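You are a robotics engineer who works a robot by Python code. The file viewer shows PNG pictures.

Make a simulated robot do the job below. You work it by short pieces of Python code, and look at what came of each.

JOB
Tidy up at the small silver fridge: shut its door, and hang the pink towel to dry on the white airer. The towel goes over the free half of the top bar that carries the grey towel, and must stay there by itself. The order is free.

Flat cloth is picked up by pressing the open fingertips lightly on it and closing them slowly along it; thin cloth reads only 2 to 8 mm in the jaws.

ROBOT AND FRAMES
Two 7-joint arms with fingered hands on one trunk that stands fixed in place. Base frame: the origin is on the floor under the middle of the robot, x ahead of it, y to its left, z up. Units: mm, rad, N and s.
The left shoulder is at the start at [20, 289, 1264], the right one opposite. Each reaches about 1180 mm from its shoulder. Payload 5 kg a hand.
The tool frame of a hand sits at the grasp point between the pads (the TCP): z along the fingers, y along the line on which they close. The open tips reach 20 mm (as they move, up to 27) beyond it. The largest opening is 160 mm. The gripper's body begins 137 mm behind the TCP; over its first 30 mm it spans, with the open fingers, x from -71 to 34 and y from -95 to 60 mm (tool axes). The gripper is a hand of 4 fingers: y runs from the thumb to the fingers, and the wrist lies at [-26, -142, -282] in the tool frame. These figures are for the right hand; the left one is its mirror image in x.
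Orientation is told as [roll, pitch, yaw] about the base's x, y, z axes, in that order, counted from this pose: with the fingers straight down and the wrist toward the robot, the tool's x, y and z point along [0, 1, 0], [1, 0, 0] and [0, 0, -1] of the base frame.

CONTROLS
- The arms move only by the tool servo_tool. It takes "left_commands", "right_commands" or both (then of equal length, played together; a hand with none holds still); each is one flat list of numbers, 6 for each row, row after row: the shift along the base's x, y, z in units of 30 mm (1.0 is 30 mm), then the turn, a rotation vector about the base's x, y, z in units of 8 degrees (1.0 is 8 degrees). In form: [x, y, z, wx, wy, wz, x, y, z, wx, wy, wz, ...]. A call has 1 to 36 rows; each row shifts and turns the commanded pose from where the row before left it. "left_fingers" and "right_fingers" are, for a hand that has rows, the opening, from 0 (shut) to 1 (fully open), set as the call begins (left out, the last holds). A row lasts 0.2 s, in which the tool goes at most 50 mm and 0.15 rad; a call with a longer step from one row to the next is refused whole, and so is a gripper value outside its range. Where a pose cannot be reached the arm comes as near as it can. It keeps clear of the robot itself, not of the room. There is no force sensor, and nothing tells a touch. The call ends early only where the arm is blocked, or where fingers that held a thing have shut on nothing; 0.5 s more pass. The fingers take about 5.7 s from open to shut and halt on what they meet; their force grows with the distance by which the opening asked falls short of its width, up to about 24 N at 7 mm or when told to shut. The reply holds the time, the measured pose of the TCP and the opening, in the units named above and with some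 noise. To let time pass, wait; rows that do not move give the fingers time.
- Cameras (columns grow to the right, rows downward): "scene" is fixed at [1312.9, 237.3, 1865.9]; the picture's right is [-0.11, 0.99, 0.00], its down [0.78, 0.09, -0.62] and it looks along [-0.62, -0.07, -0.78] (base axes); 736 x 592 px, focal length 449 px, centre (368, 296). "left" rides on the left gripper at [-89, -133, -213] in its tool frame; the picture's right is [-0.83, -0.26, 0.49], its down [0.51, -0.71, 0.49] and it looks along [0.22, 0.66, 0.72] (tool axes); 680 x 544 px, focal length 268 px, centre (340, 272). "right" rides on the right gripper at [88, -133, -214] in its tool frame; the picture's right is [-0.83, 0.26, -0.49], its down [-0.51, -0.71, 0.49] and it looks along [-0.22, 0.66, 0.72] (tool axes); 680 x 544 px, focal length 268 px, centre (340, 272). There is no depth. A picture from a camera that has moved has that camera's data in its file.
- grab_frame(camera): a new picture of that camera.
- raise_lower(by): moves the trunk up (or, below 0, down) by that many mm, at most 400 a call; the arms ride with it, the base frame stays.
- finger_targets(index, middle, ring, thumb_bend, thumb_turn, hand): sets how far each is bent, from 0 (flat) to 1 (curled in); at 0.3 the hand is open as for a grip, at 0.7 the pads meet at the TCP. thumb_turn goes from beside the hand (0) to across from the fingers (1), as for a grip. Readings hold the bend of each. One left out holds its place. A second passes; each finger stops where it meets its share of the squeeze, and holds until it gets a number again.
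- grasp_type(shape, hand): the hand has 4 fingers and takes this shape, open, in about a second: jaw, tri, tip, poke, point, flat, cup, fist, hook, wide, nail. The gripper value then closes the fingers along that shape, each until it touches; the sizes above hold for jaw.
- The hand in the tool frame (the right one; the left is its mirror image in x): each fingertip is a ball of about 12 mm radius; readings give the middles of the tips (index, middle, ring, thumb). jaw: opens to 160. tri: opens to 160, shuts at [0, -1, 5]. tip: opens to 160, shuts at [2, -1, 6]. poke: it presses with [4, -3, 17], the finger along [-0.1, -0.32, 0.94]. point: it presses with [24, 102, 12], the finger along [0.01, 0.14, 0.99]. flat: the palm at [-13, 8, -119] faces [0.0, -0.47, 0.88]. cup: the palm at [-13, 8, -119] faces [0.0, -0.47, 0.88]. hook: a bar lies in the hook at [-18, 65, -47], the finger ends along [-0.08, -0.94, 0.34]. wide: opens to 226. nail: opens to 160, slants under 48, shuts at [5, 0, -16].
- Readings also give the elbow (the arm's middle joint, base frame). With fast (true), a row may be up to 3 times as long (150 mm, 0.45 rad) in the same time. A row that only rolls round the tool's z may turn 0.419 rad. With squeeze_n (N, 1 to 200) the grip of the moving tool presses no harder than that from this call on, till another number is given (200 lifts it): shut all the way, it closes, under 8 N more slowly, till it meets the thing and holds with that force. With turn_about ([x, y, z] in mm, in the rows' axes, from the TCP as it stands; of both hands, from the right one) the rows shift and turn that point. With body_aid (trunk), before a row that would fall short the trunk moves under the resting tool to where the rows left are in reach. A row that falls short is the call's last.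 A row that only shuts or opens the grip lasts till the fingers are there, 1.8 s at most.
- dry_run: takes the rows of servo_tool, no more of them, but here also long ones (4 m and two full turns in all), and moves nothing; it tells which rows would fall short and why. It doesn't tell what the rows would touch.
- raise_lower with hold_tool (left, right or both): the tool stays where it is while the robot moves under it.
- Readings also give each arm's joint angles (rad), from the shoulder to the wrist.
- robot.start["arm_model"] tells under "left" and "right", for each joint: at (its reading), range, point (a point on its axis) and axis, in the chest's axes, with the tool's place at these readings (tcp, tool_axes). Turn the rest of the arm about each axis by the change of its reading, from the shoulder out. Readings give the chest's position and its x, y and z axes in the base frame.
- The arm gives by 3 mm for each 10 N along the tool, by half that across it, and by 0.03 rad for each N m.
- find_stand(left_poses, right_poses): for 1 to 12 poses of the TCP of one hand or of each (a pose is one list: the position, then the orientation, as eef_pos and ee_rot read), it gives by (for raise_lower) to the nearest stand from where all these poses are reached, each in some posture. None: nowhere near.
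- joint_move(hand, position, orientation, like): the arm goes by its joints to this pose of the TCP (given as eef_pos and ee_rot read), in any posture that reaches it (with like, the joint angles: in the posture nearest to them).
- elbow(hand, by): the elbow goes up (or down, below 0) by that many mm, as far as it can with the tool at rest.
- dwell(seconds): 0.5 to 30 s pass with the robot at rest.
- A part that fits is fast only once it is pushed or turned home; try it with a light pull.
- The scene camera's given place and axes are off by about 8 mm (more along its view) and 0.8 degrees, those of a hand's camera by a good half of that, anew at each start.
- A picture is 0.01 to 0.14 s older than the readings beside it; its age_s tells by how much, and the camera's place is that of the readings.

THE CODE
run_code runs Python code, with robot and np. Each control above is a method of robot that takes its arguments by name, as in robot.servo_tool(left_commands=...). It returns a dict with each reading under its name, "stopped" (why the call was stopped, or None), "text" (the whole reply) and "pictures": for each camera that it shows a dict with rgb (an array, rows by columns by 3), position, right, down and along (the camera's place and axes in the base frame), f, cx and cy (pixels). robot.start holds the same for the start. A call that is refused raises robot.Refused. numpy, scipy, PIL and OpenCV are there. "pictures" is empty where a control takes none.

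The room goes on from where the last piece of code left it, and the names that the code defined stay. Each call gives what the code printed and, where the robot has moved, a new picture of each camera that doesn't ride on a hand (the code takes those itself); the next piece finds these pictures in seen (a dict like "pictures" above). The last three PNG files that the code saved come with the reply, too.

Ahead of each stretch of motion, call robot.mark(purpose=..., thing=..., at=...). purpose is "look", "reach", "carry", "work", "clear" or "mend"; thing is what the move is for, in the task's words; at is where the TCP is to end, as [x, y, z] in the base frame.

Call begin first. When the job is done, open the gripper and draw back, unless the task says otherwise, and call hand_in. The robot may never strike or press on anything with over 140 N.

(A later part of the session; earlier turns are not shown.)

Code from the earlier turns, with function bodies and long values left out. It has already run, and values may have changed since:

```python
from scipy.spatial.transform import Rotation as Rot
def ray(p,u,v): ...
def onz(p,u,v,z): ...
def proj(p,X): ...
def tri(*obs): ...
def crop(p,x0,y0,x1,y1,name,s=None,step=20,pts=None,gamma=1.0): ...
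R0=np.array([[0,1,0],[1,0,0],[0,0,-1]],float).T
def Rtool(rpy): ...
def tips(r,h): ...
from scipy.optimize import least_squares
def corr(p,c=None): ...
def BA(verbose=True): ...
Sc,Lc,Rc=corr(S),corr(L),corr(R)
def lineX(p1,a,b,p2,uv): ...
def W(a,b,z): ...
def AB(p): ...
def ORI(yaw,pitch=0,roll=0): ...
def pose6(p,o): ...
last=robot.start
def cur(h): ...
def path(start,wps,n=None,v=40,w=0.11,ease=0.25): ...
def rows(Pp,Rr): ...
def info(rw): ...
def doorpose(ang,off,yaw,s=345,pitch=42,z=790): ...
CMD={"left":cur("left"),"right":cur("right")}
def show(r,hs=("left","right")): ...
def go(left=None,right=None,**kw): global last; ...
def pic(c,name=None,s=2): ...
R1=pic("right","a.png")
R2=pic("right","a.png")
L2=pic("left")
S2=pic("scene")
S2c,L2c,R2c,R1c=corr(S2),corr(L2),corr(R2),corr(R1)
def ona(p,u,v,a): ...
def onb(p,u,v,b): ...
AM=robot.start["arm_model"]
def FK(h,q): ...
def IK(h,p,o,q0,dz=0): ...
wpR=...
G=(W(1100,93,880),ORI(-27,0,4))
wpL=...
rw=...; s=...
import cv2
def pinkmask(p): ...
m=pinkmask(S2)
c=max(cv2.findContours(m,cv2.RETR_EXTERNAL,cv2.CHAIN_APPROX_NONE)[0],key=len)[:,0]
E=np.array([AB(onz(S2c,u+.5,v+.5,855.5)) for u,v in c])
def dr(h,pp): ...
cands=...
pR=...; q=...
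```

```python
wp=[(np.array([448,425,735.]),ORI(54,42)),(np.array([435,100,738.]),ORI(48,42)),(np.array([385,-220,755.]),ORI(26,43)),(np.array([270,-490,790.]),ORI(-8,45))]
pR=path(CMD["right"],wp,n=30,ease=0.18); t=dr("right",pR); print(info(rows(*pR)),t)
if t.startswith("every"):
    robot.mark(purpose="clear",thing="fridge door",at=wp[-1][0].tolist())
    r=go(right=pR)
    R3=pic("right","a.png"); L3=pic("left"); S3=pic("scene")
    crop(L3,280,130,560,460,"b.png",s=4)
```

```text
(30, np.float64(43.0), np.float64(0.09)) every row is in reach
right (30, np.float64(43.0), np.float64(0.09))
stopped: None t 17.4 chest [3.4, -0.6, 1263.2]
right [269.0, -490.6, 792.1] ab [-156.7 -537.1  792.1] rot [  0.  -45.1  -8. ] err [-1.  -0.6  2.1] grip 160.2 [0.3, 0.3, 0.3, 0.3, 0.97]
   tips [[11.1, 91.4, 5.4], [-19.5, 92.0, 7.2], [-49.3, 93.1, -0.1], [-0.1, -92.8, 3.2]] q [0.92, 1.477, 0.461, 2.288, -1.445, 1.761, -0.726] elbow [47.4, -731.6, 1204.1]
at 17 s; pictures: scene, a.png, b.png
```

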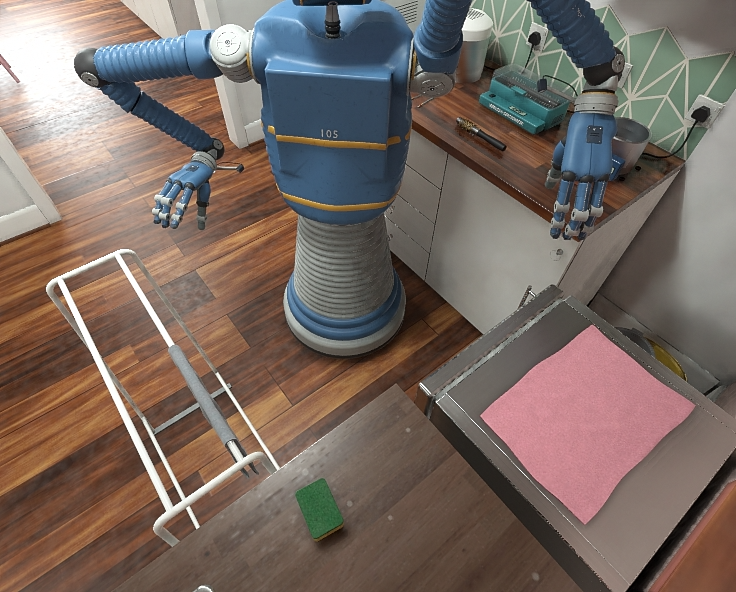

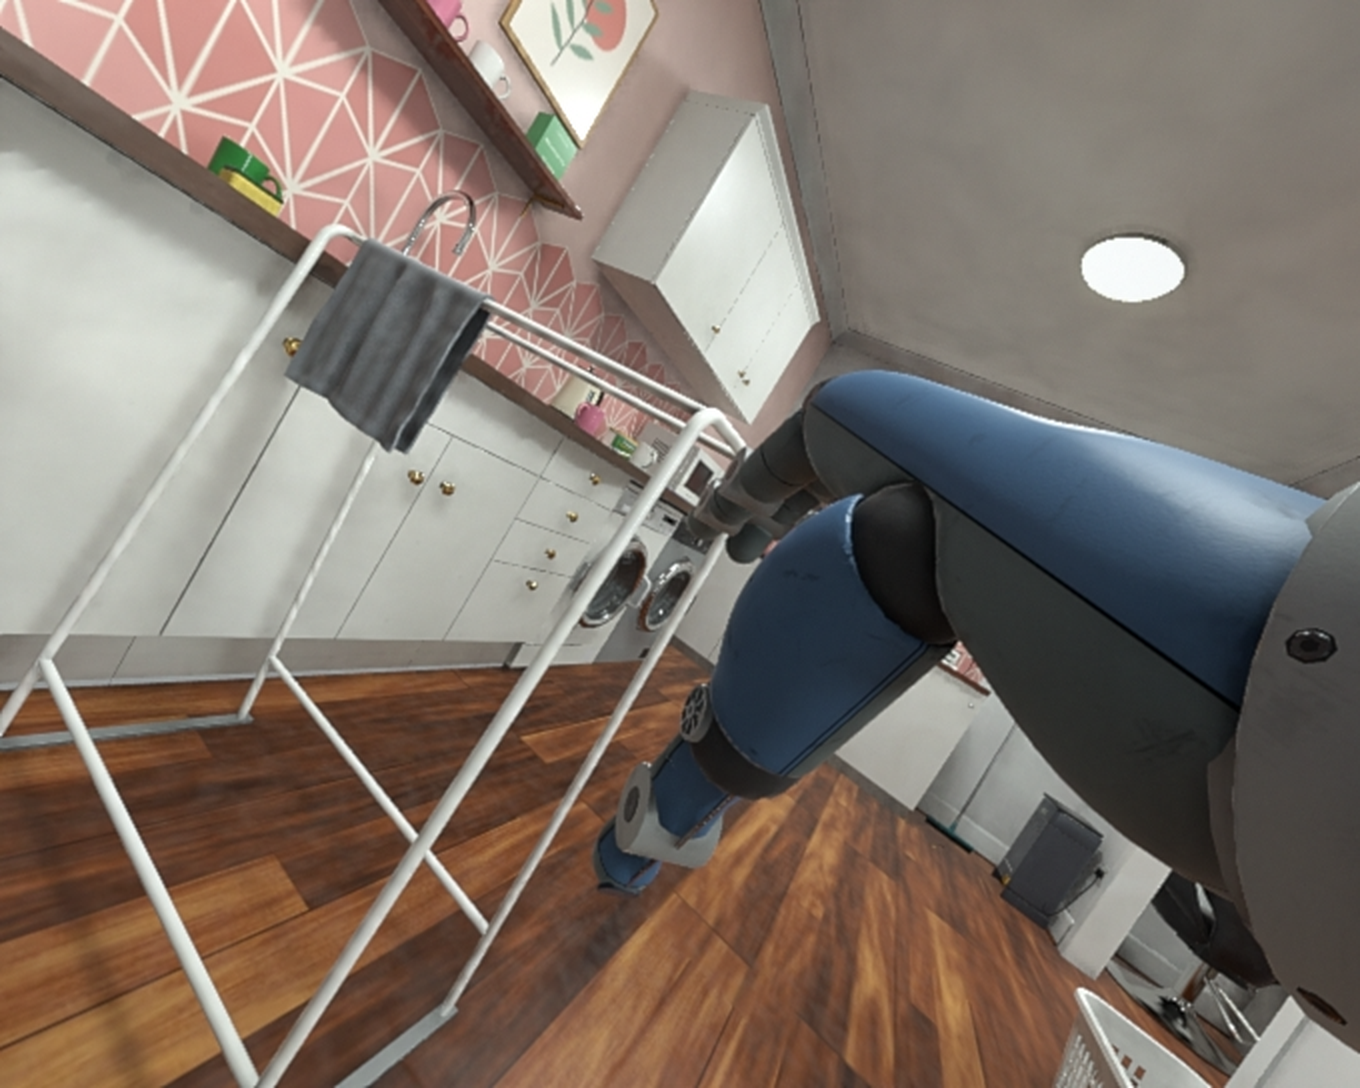

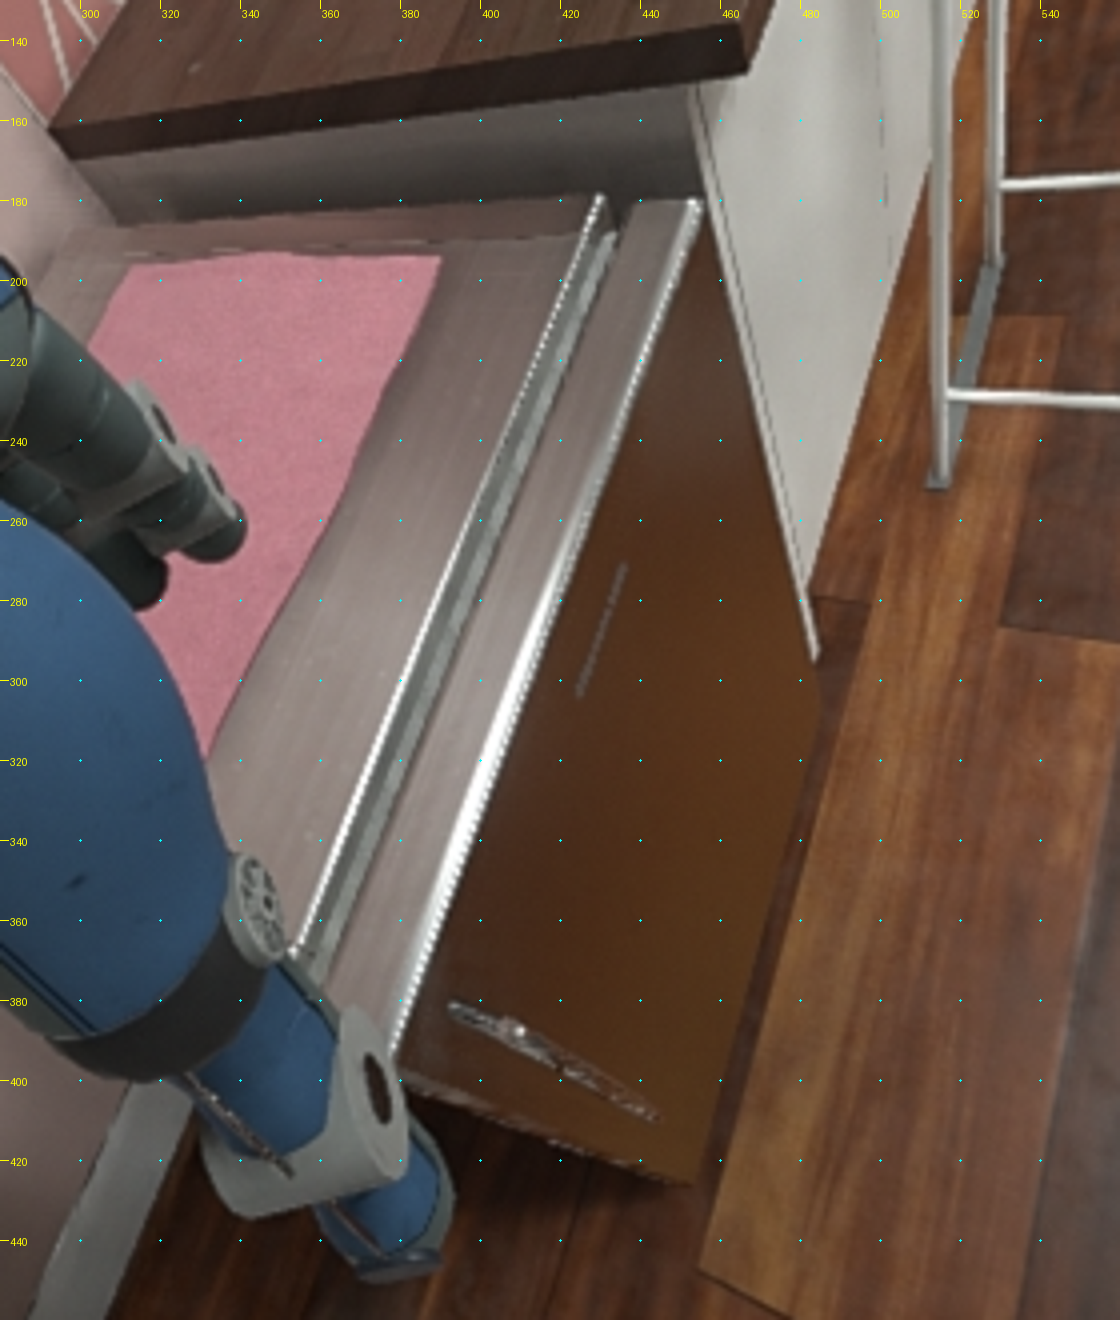

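```python
R3c=corr(R3)
print("bar from R3",onb(R3c,245,152,-773),onb(R3c,345,202.5,-773),"bar2",onb(R3c,246,163.5,-923),onb(R3c,340,213,-923))
G=(W(1100,84,880),ORI(-27,0,4))
def drw(h,wps,n=3,start=None):
    rw=[];s=start or CMD[h]
    for w_ in wps: rw+=rows(*path(s,[w_],n=n,ease=0)); s=w_
    return robot.dry_run(**{h+"_commands":rw})["text"].split("\n")[0]
for yaw,pit in [(-27,30),(-27,45),(-27,60),(-40,30),(-40,45),(-40,60)]:
    wpL=[(G[0]+[0,0,40],G[1]),G,(W(1040,0,1080),ORI(-27,pit*.3,4)),(W(920,-160,1280),ORI(-27,pit*.6,0)),(W(600,-560,1350),ORI(yaw,pit*.9,0)),(W(210,-840,1350),ORI(yaw,pit,0)),(W(210,-830,1130),ORI(yaw,pit,0)),(W(210,-720,1060),ORI(yaw,pit,0)),(W(210,-665,960),ORI(yaw,pit,0)),(W(210,-690,890),ORI(yaw,pit,0))]
    print(yaw,pit,drw("left",wpL))
```

```text
bar from R3 [ 395.931 -773.     950.559] [  56.94  -773.     950.272] bar2 [ 557.111 -923.     948.477] [ 143.249 -923.     949.35 ]
-27 30 left hand would fall short: row 17, 18, 19, 20, 21 (row 17: joint 2, 7 at its end (1 is at the shoulder); short by 52.0 mm and 0.017 rad; another posture of the arm reaches the last pose; with body_aid the robot looks for a place from which the rows are in reach)
-27 45 every row is in reach
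-27 60 every row is in reach
-40 30 left hand would fall short: row 18, 19, 20, 21, 22, 27, 28, 29, 30 (row 18: joint 2, 5 at its end (1 is at the shoulder); short by 101.0 mm and 0.017 rad; another posture of the arm reaches the last pose; with body_aid the robot looks for a place from which the rows are in reach)
-40 45 every row is in reach
-40 60 every row is in reach
at 17 s; pictures: scene
```

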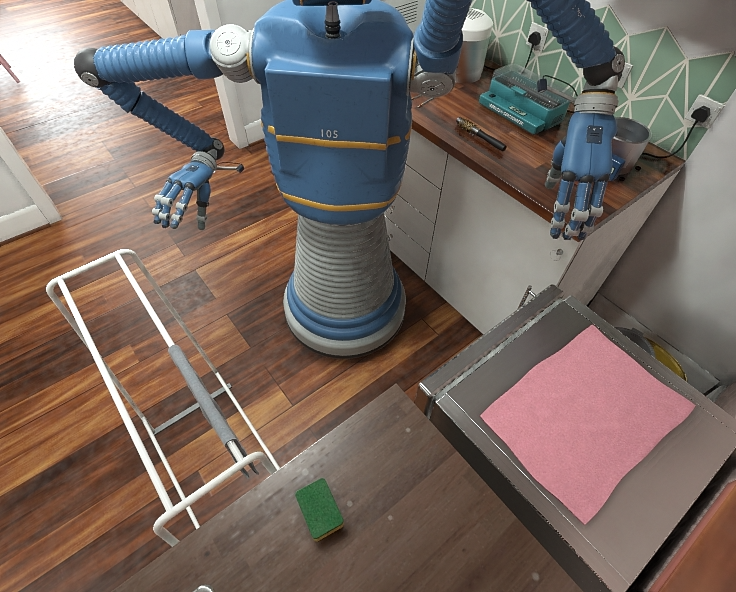

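```python
G=(W(1102,83,880),ORI(-27,0,4))
hov=(G[0]+[0,0,25],G[1])
pL=path(CMD["left"],[(W(1020,98,1010),ORI(-21,0,3)),hov],n=16)
t=dr("left",pL);print(t)
if t.startswith("every"):
    robot.mark(purpose="reach",thing="pink towel",at=G[0].tolist())
    r=go(left=pL,left_fingers=0.52)
    L4=pic("left","a.png"); S4=pic("scene")
    crop(corr(S4),460,200,736,540,"b.png",s=4,pts=tips(r,"left"))
    print(AB(tips(r,"left")))
```

```text
every row is in reach
left (16, np.float64(39.7), np.float64(0.047))
stopped: None t 21.8 chest [4.4, 0.1, 1263.7]
left [719.0, 837.3, 907.6] ab [1100.5   83.7  907.6] rot [  4.2  -0.2 -26.8] err [-1.5 -0.6  2.6] grip 82.4 [0.49, 0.49, 0.49, 0.5, 1.0]
   tips [[-10.8, 53.9, 5.8], [19.2, 53.3, 6.4], [48.2, 54.2, 0.4], [-0.1, -54.8, 5.0]] q [1.763, 0.646, -0.749, 0.607, -1.773, 1.196, 1.375] elbow [360.7, 577.6, 1306.8]
[[1107.521   29.202  901.189]
 [1135.79    39.156  902.777]
 [1163.118   47.242  910.879]
 [1083.572  135.765  902.442]]
at 22 s; pictures: scene, a.png, b.png
```

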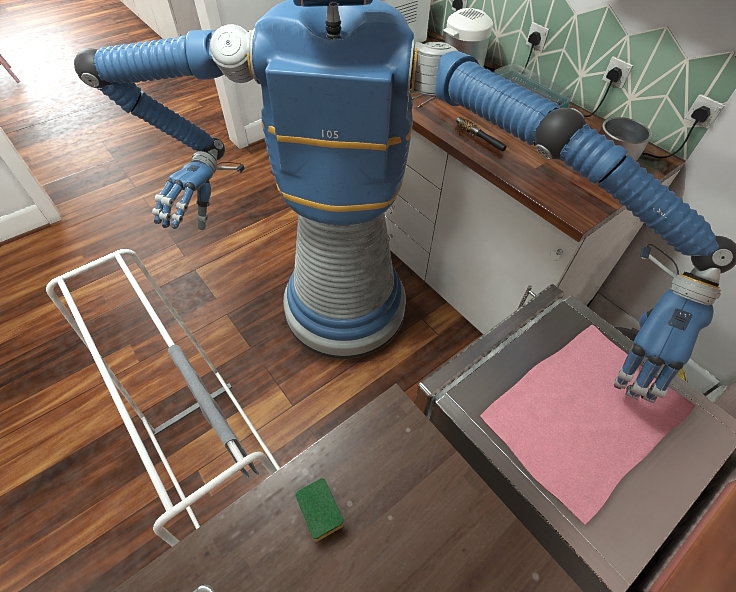

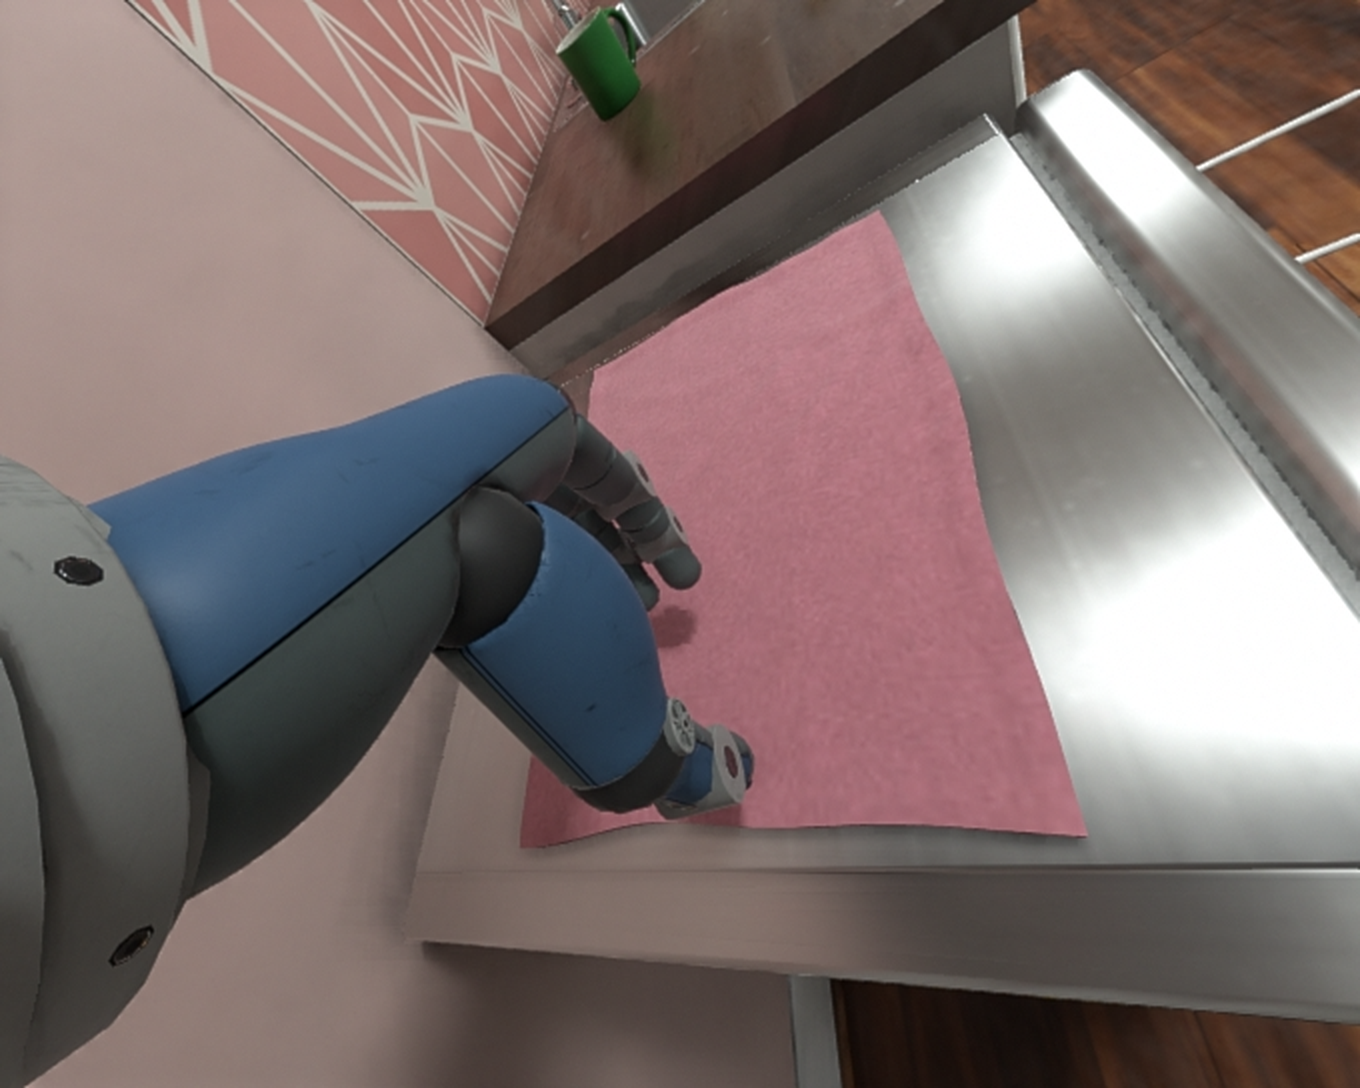

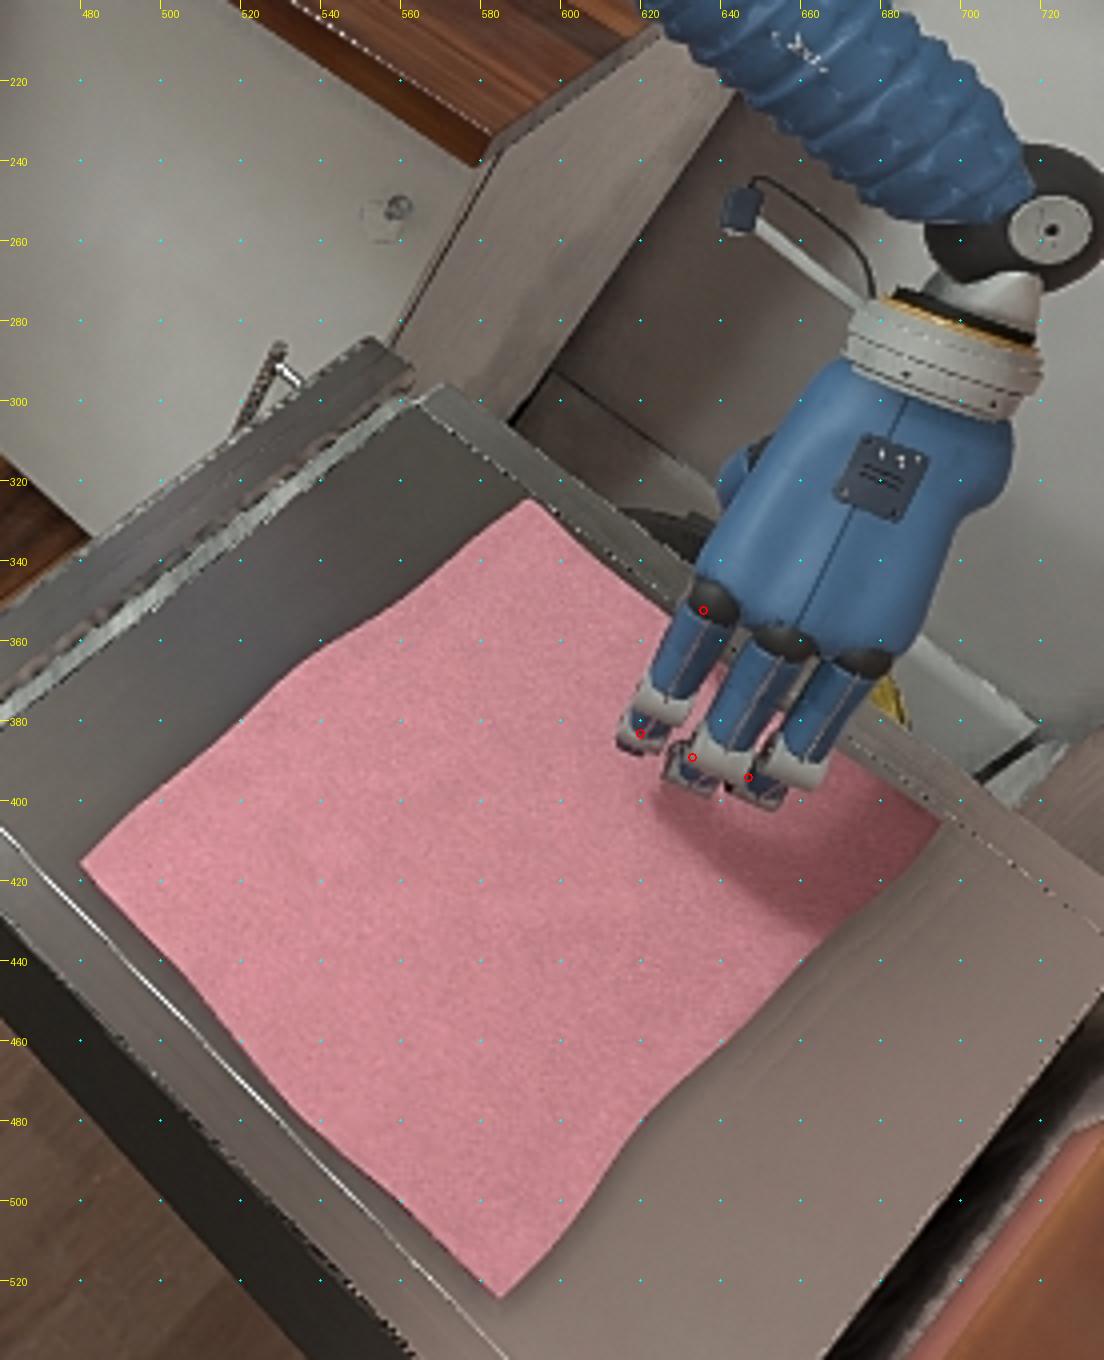

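```python
L4c=corr(L4)
for n,s_,l_ in [("A",(480,415.8),(439.7,105.5)),("B",(585,524.3),(297,185)),("C",(695.7,405),(260.3,423.7)),("D",(592.3,324.2),(543.5,418)),("FR",(435.5,401.7),(493,57))]:
    x,e=tri((Sc,*s_),(L4c,*l_)); print(n,AB(x),e,AB(onz(L4c,*l_,855.5)))
print(AB(onz(L4c,380,414,855.5)),AB(onz(L4c,345,412,855.5)),AB(onz(L4c,400,487.5,849.5)),AB(onz(L4c,400,434.5,849.5)))
crop(L4c,260,210,460,450,"a.png",s=6,pts=[[*t[:2],855.5] for t in tips(last,"left")]+list(tips(last,"left")),gamma=.8)
```

```text
A [ 949.869 -276.504  855.914] [0.9, 0.9] [ 950.774 -276.956  855.5  ]
B [1246.745 -278.906  858.315] [0.8, 0.8] [1250.759 -283.882  855.5  ]
C [1254.779  160.075  857.554] [0.5, 0.5] [1256.412  159.662  855.5  ]
D [958.447 162.748 858.637] [0.8, 0.8] [959.186 162.665 855.5  ]
FR [ 857.404 -333.374  849.616] [1.6, 1.6] [ 861.329 -321.682  855.5  ]
[1090.607  155.124  855.5  ] [1130.931  151.743  855.5  ] [1079.064  211.068  849.5  ] [1074.413  172.176  849.5  ]
at 22 s; pictures: a.png
```

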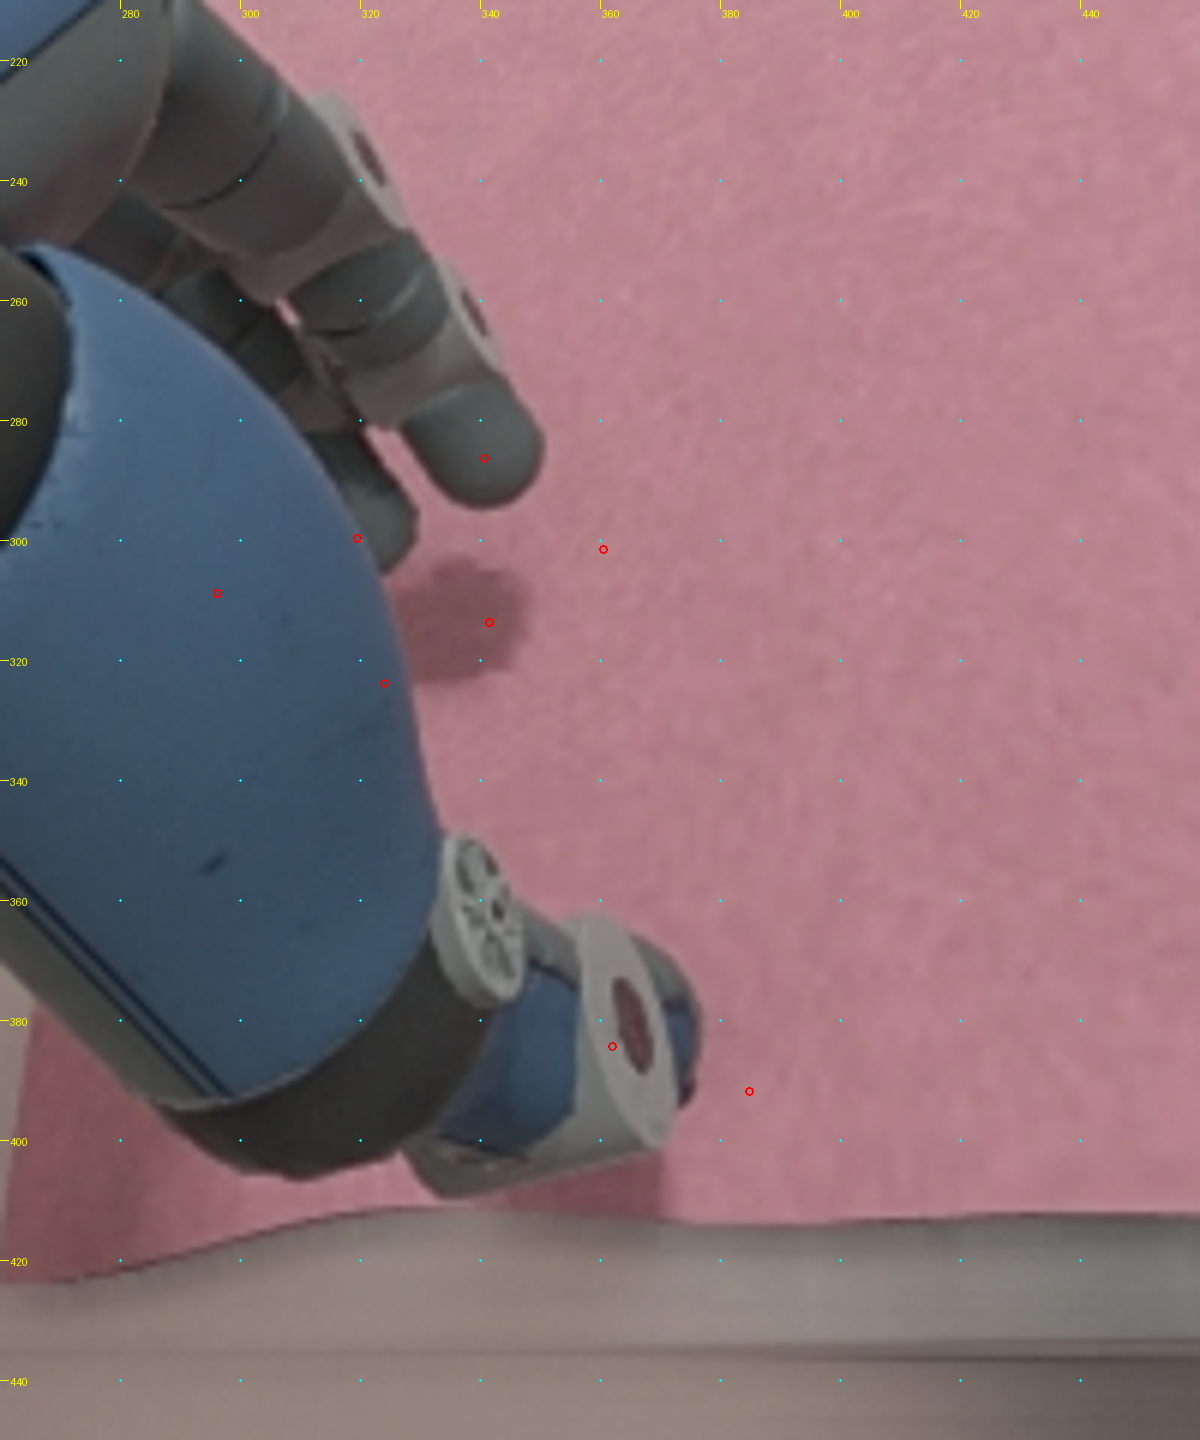

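```python
g=(CMD["left"][0]+[0,0,-36],CMD["left"][1])
robot.mark(purpose="reach",thing="pink towel",at=g[0].tolist())
r=go(left=path(CMD["left"],[g],n=6,ease=.4))
print(AB(tips(r,"left")))
L5=pic("left"); crop(corr(L5),260,210,460,450,"a.png",s=5,gamma=.8)
```

```text
left (6, np.float64(9.8), np.float64(0.0))
stopped: None t 23.2 chest [4.3, 0.4, 1263.7]
left [718.3, 836.5, 873.7] ab [1099.4   83.6  873.7] rot [  4.1  -0.1 -26.8] err [-2.2 -1.4  4.7] grip 82.3 [0.49, 0.49, 0.49, 0.5, 1.0]
   tips [[-9.3, 52.7, 6.1], [19.2, 53.3, 6.4], [48.2, 54.2, 0.4], [-0.1, -54.8, 5.0]] q [1.686, 0.661, -0.717, 0.559, -1.747, 1.182, 1.375] elbow [361.6, 583.3, 1276.5]
[[1107.518   30.75   867.052]
 [1134.723   39.089  868.804]
 [1162.061   47.169  876.877]
 [1082.505  135.697  868.596]]
at 23 s; pictures: scene, a.png
```

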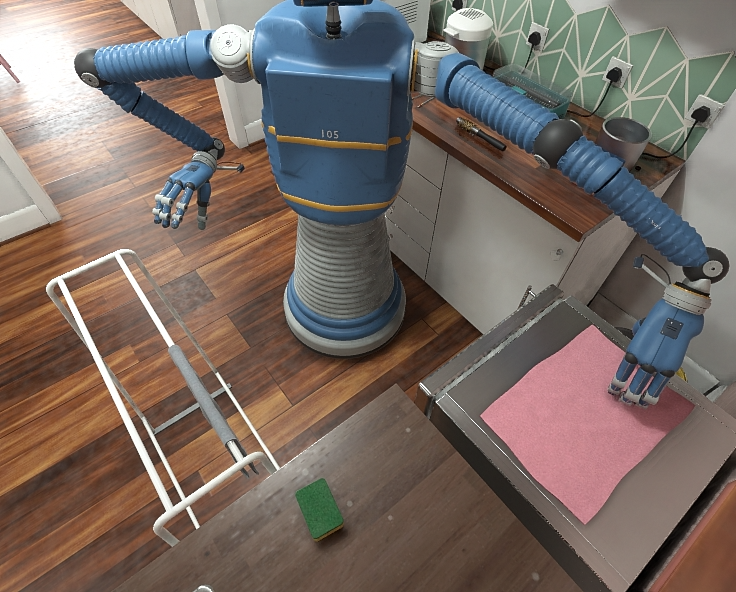

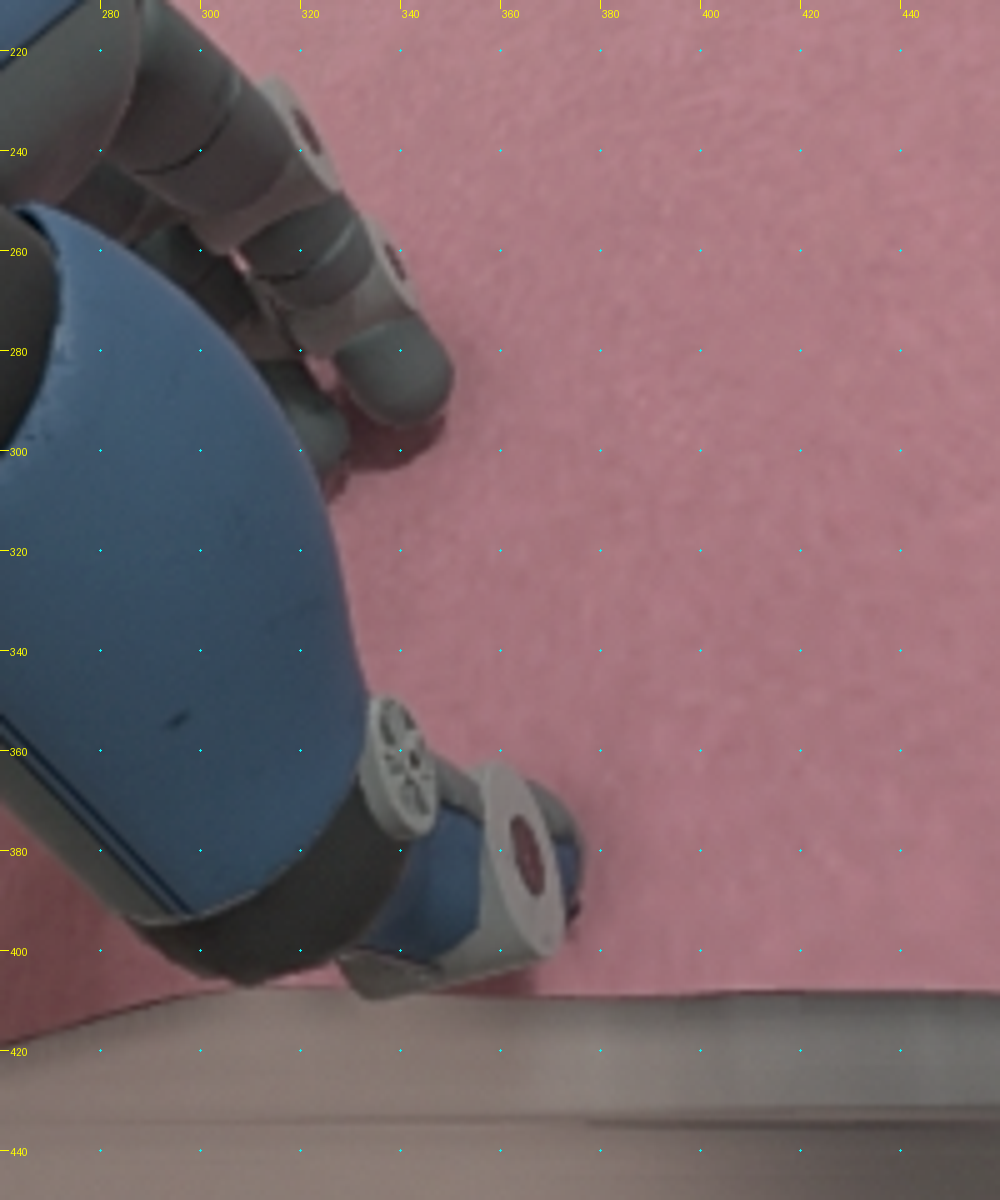

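```python
def hold(pp,k):
    return np.vstack([pp[0]]+[pp[0][-1:]]*k),Rot.concatenate([pp[1]]+[pp[1][-1]]*k)
g=(CMD["left"][0]+[0,0,-3],ORI(-27,-0.7,4))
robot.mark(purpose="reach",thing="pink towel",at=g[0].tolist())
r=go(left=hold(path(CMD["left"],[g],n=1,ease=0),15),left_fingers=0.0)
print(AB(tips(r,"left")))
L6=pic("left","a.png"); crop(corr(L6),260,210,460,450,"b.png",s=5,gamma=.8)
S6=pic("scene");crop(corr(S6),460,200,736,540,"c.png",s=4)
```

```text
left (16, np.float64(3.0), np.float64(0.012))
stopped: None t 27.0 chest [4.9, 0.8, 1262.7]
left [720.0, 834.4, 873.6] ab [1099.1   80.9  873.6] rot [  4.1   0.3 -26.8] err [-0.5 -3.5  7.6] grip 0.2 [0.69, 0.7, 0.71, 0.7, 1.0]
   tips [[-10.0, 13.7, 6.4], [19.8, 9.5, 8.7], [48.1, 5.6, 0.9], [-0.2, -17.1, 4.6]] q [1.682, 0.656, -0.721, 0.553, -1.747, 1.178, 1.382] elbow [358.8, 582.1, 1277.1]
[[1094.362   64.935  866.438]
 [1121.433   78.281  866.279]
 [1146.512   90.602  876.086]
 [1093.887   97.195  869.083]]
at 28 s; pictures: scene, a.png, b.png, c.png
```

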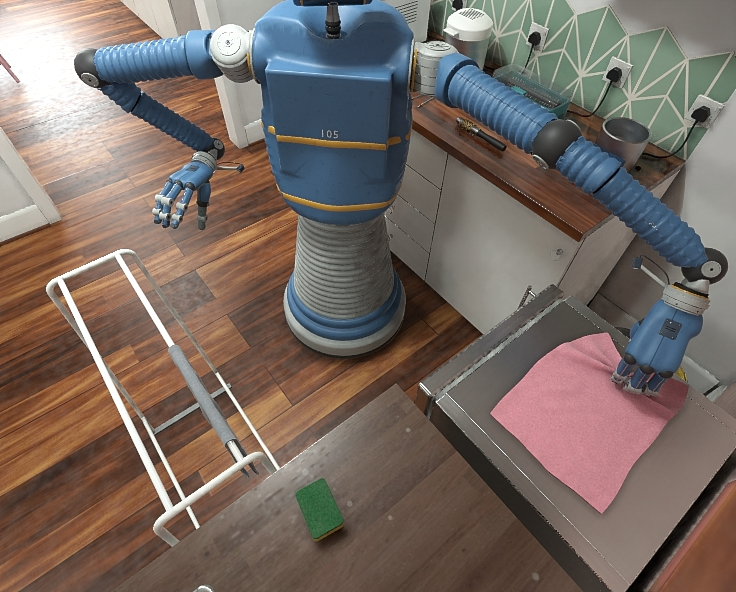

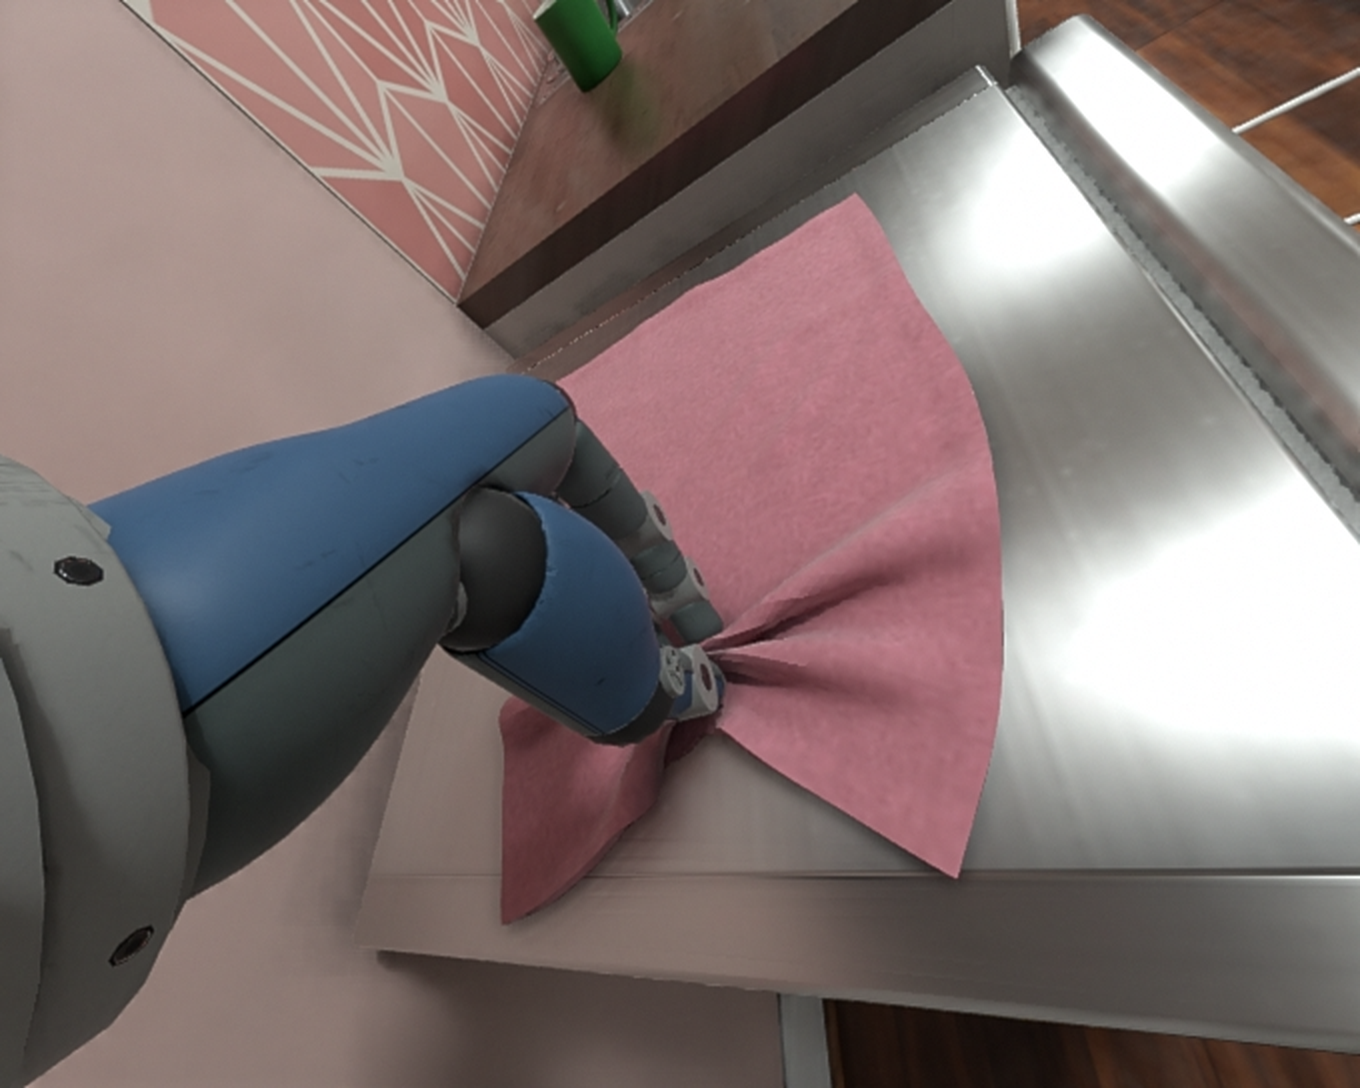

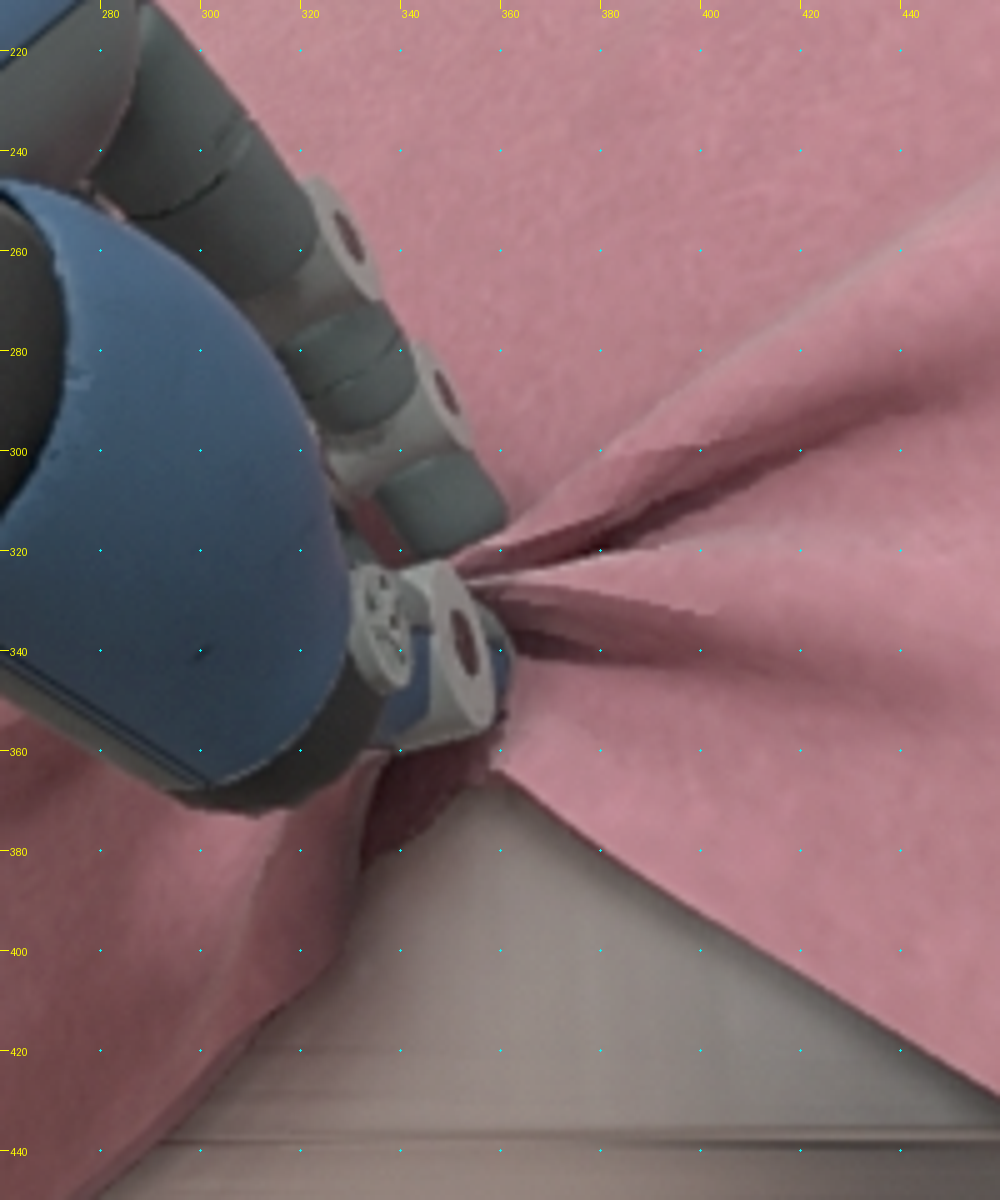

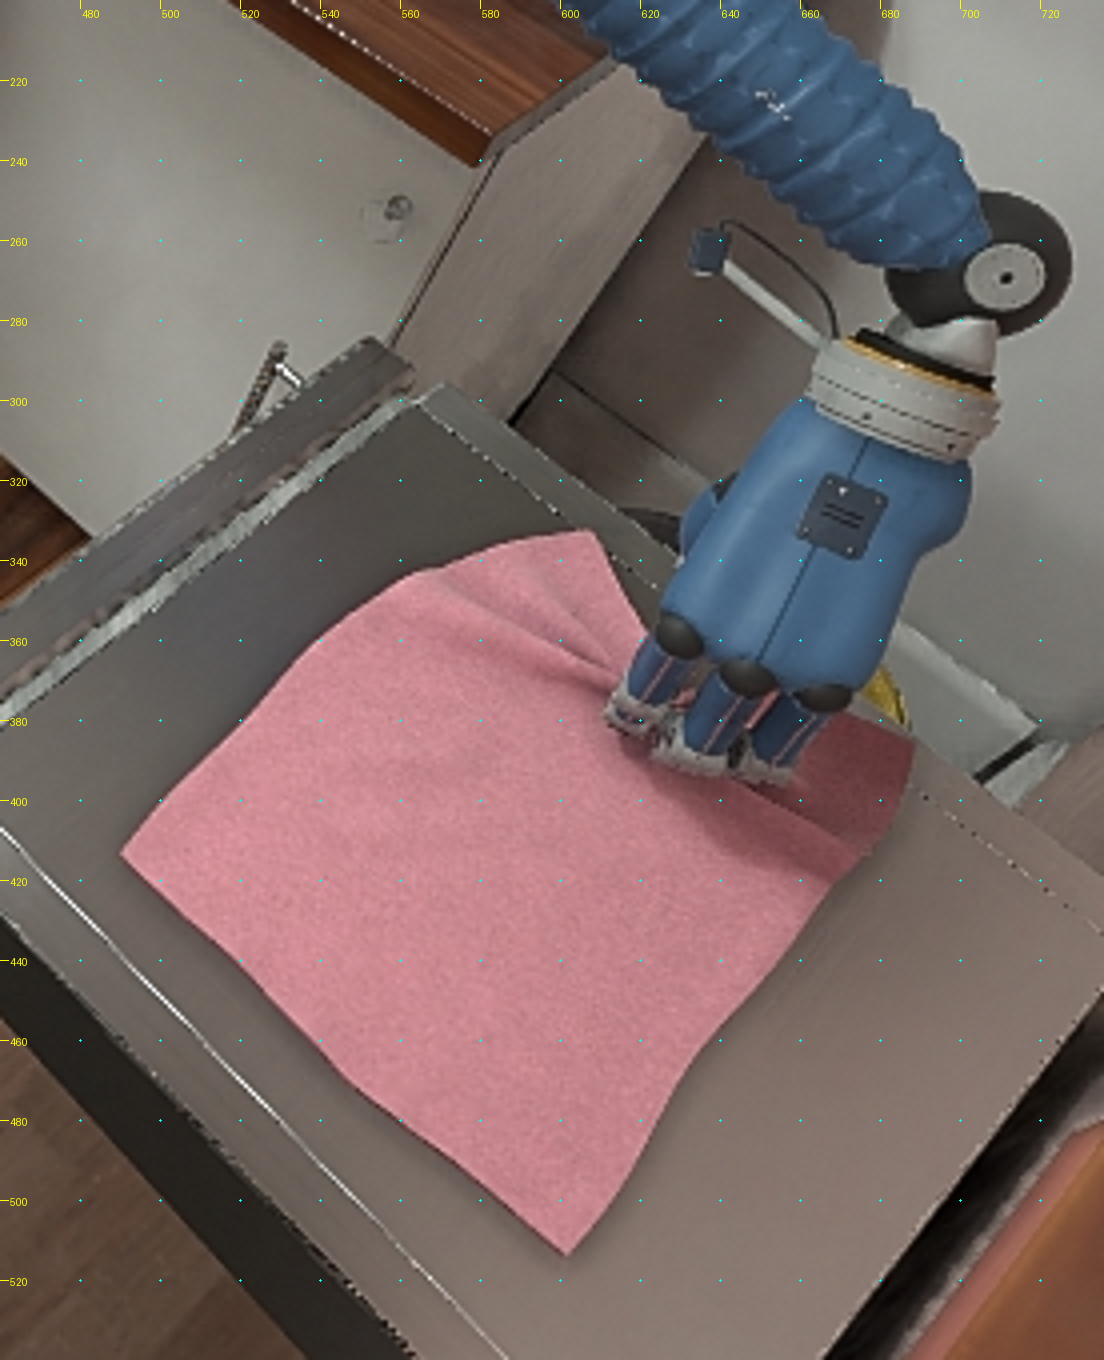

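```python
wp=[(W(1100,78,915),ORI(-27,2,4)),(W(1065,0,1110),ORI(-27,16,3)),(W(980,-130,1285),ORI(-27,30,0))]
pL=path(CMD["left"],wp,n=20,ease=.3); t=dr("left",pL);print(t)
if t.startswith("every"):
    robot.mark(purpose="carry",thing="pink towel",at=wp[-1][0].tolist())
    r=go(left=pL)
    L7=pic("left","a.png"); S7=pic("scene");crop(corr(S7),460,150,736,540,"b.png",s=3); R7=pic("right")
```

```text
every row is in reach
left (20, np.float64(36.4), np.float64(0.042))
stopped: None t 32.3 chest [5.3, -0.5, 1262.6]
left [783.9, 597.9, 1287.9] ab [ 977.1 -131.5 1287.9] rot [  0.1 -30.  -26.7] err [-1.  -3.1  2.9] grip 0.2 [0.68, 0.7, 0.71, 0.7, 1.0]
   tips [[-10.9, 14.7, 7.1], [19.8, 9.5, 8.7], [48.1, 5.6, 0.9], [0.0, -15.3, 4.5]] q [2.515, 0.314, -0.737, 1.299, -1.642, 1.206, 1.295] elbow [286.4, 447.8, 1586.0]
at 33 s; pictures: scene, a.png, b.png
```

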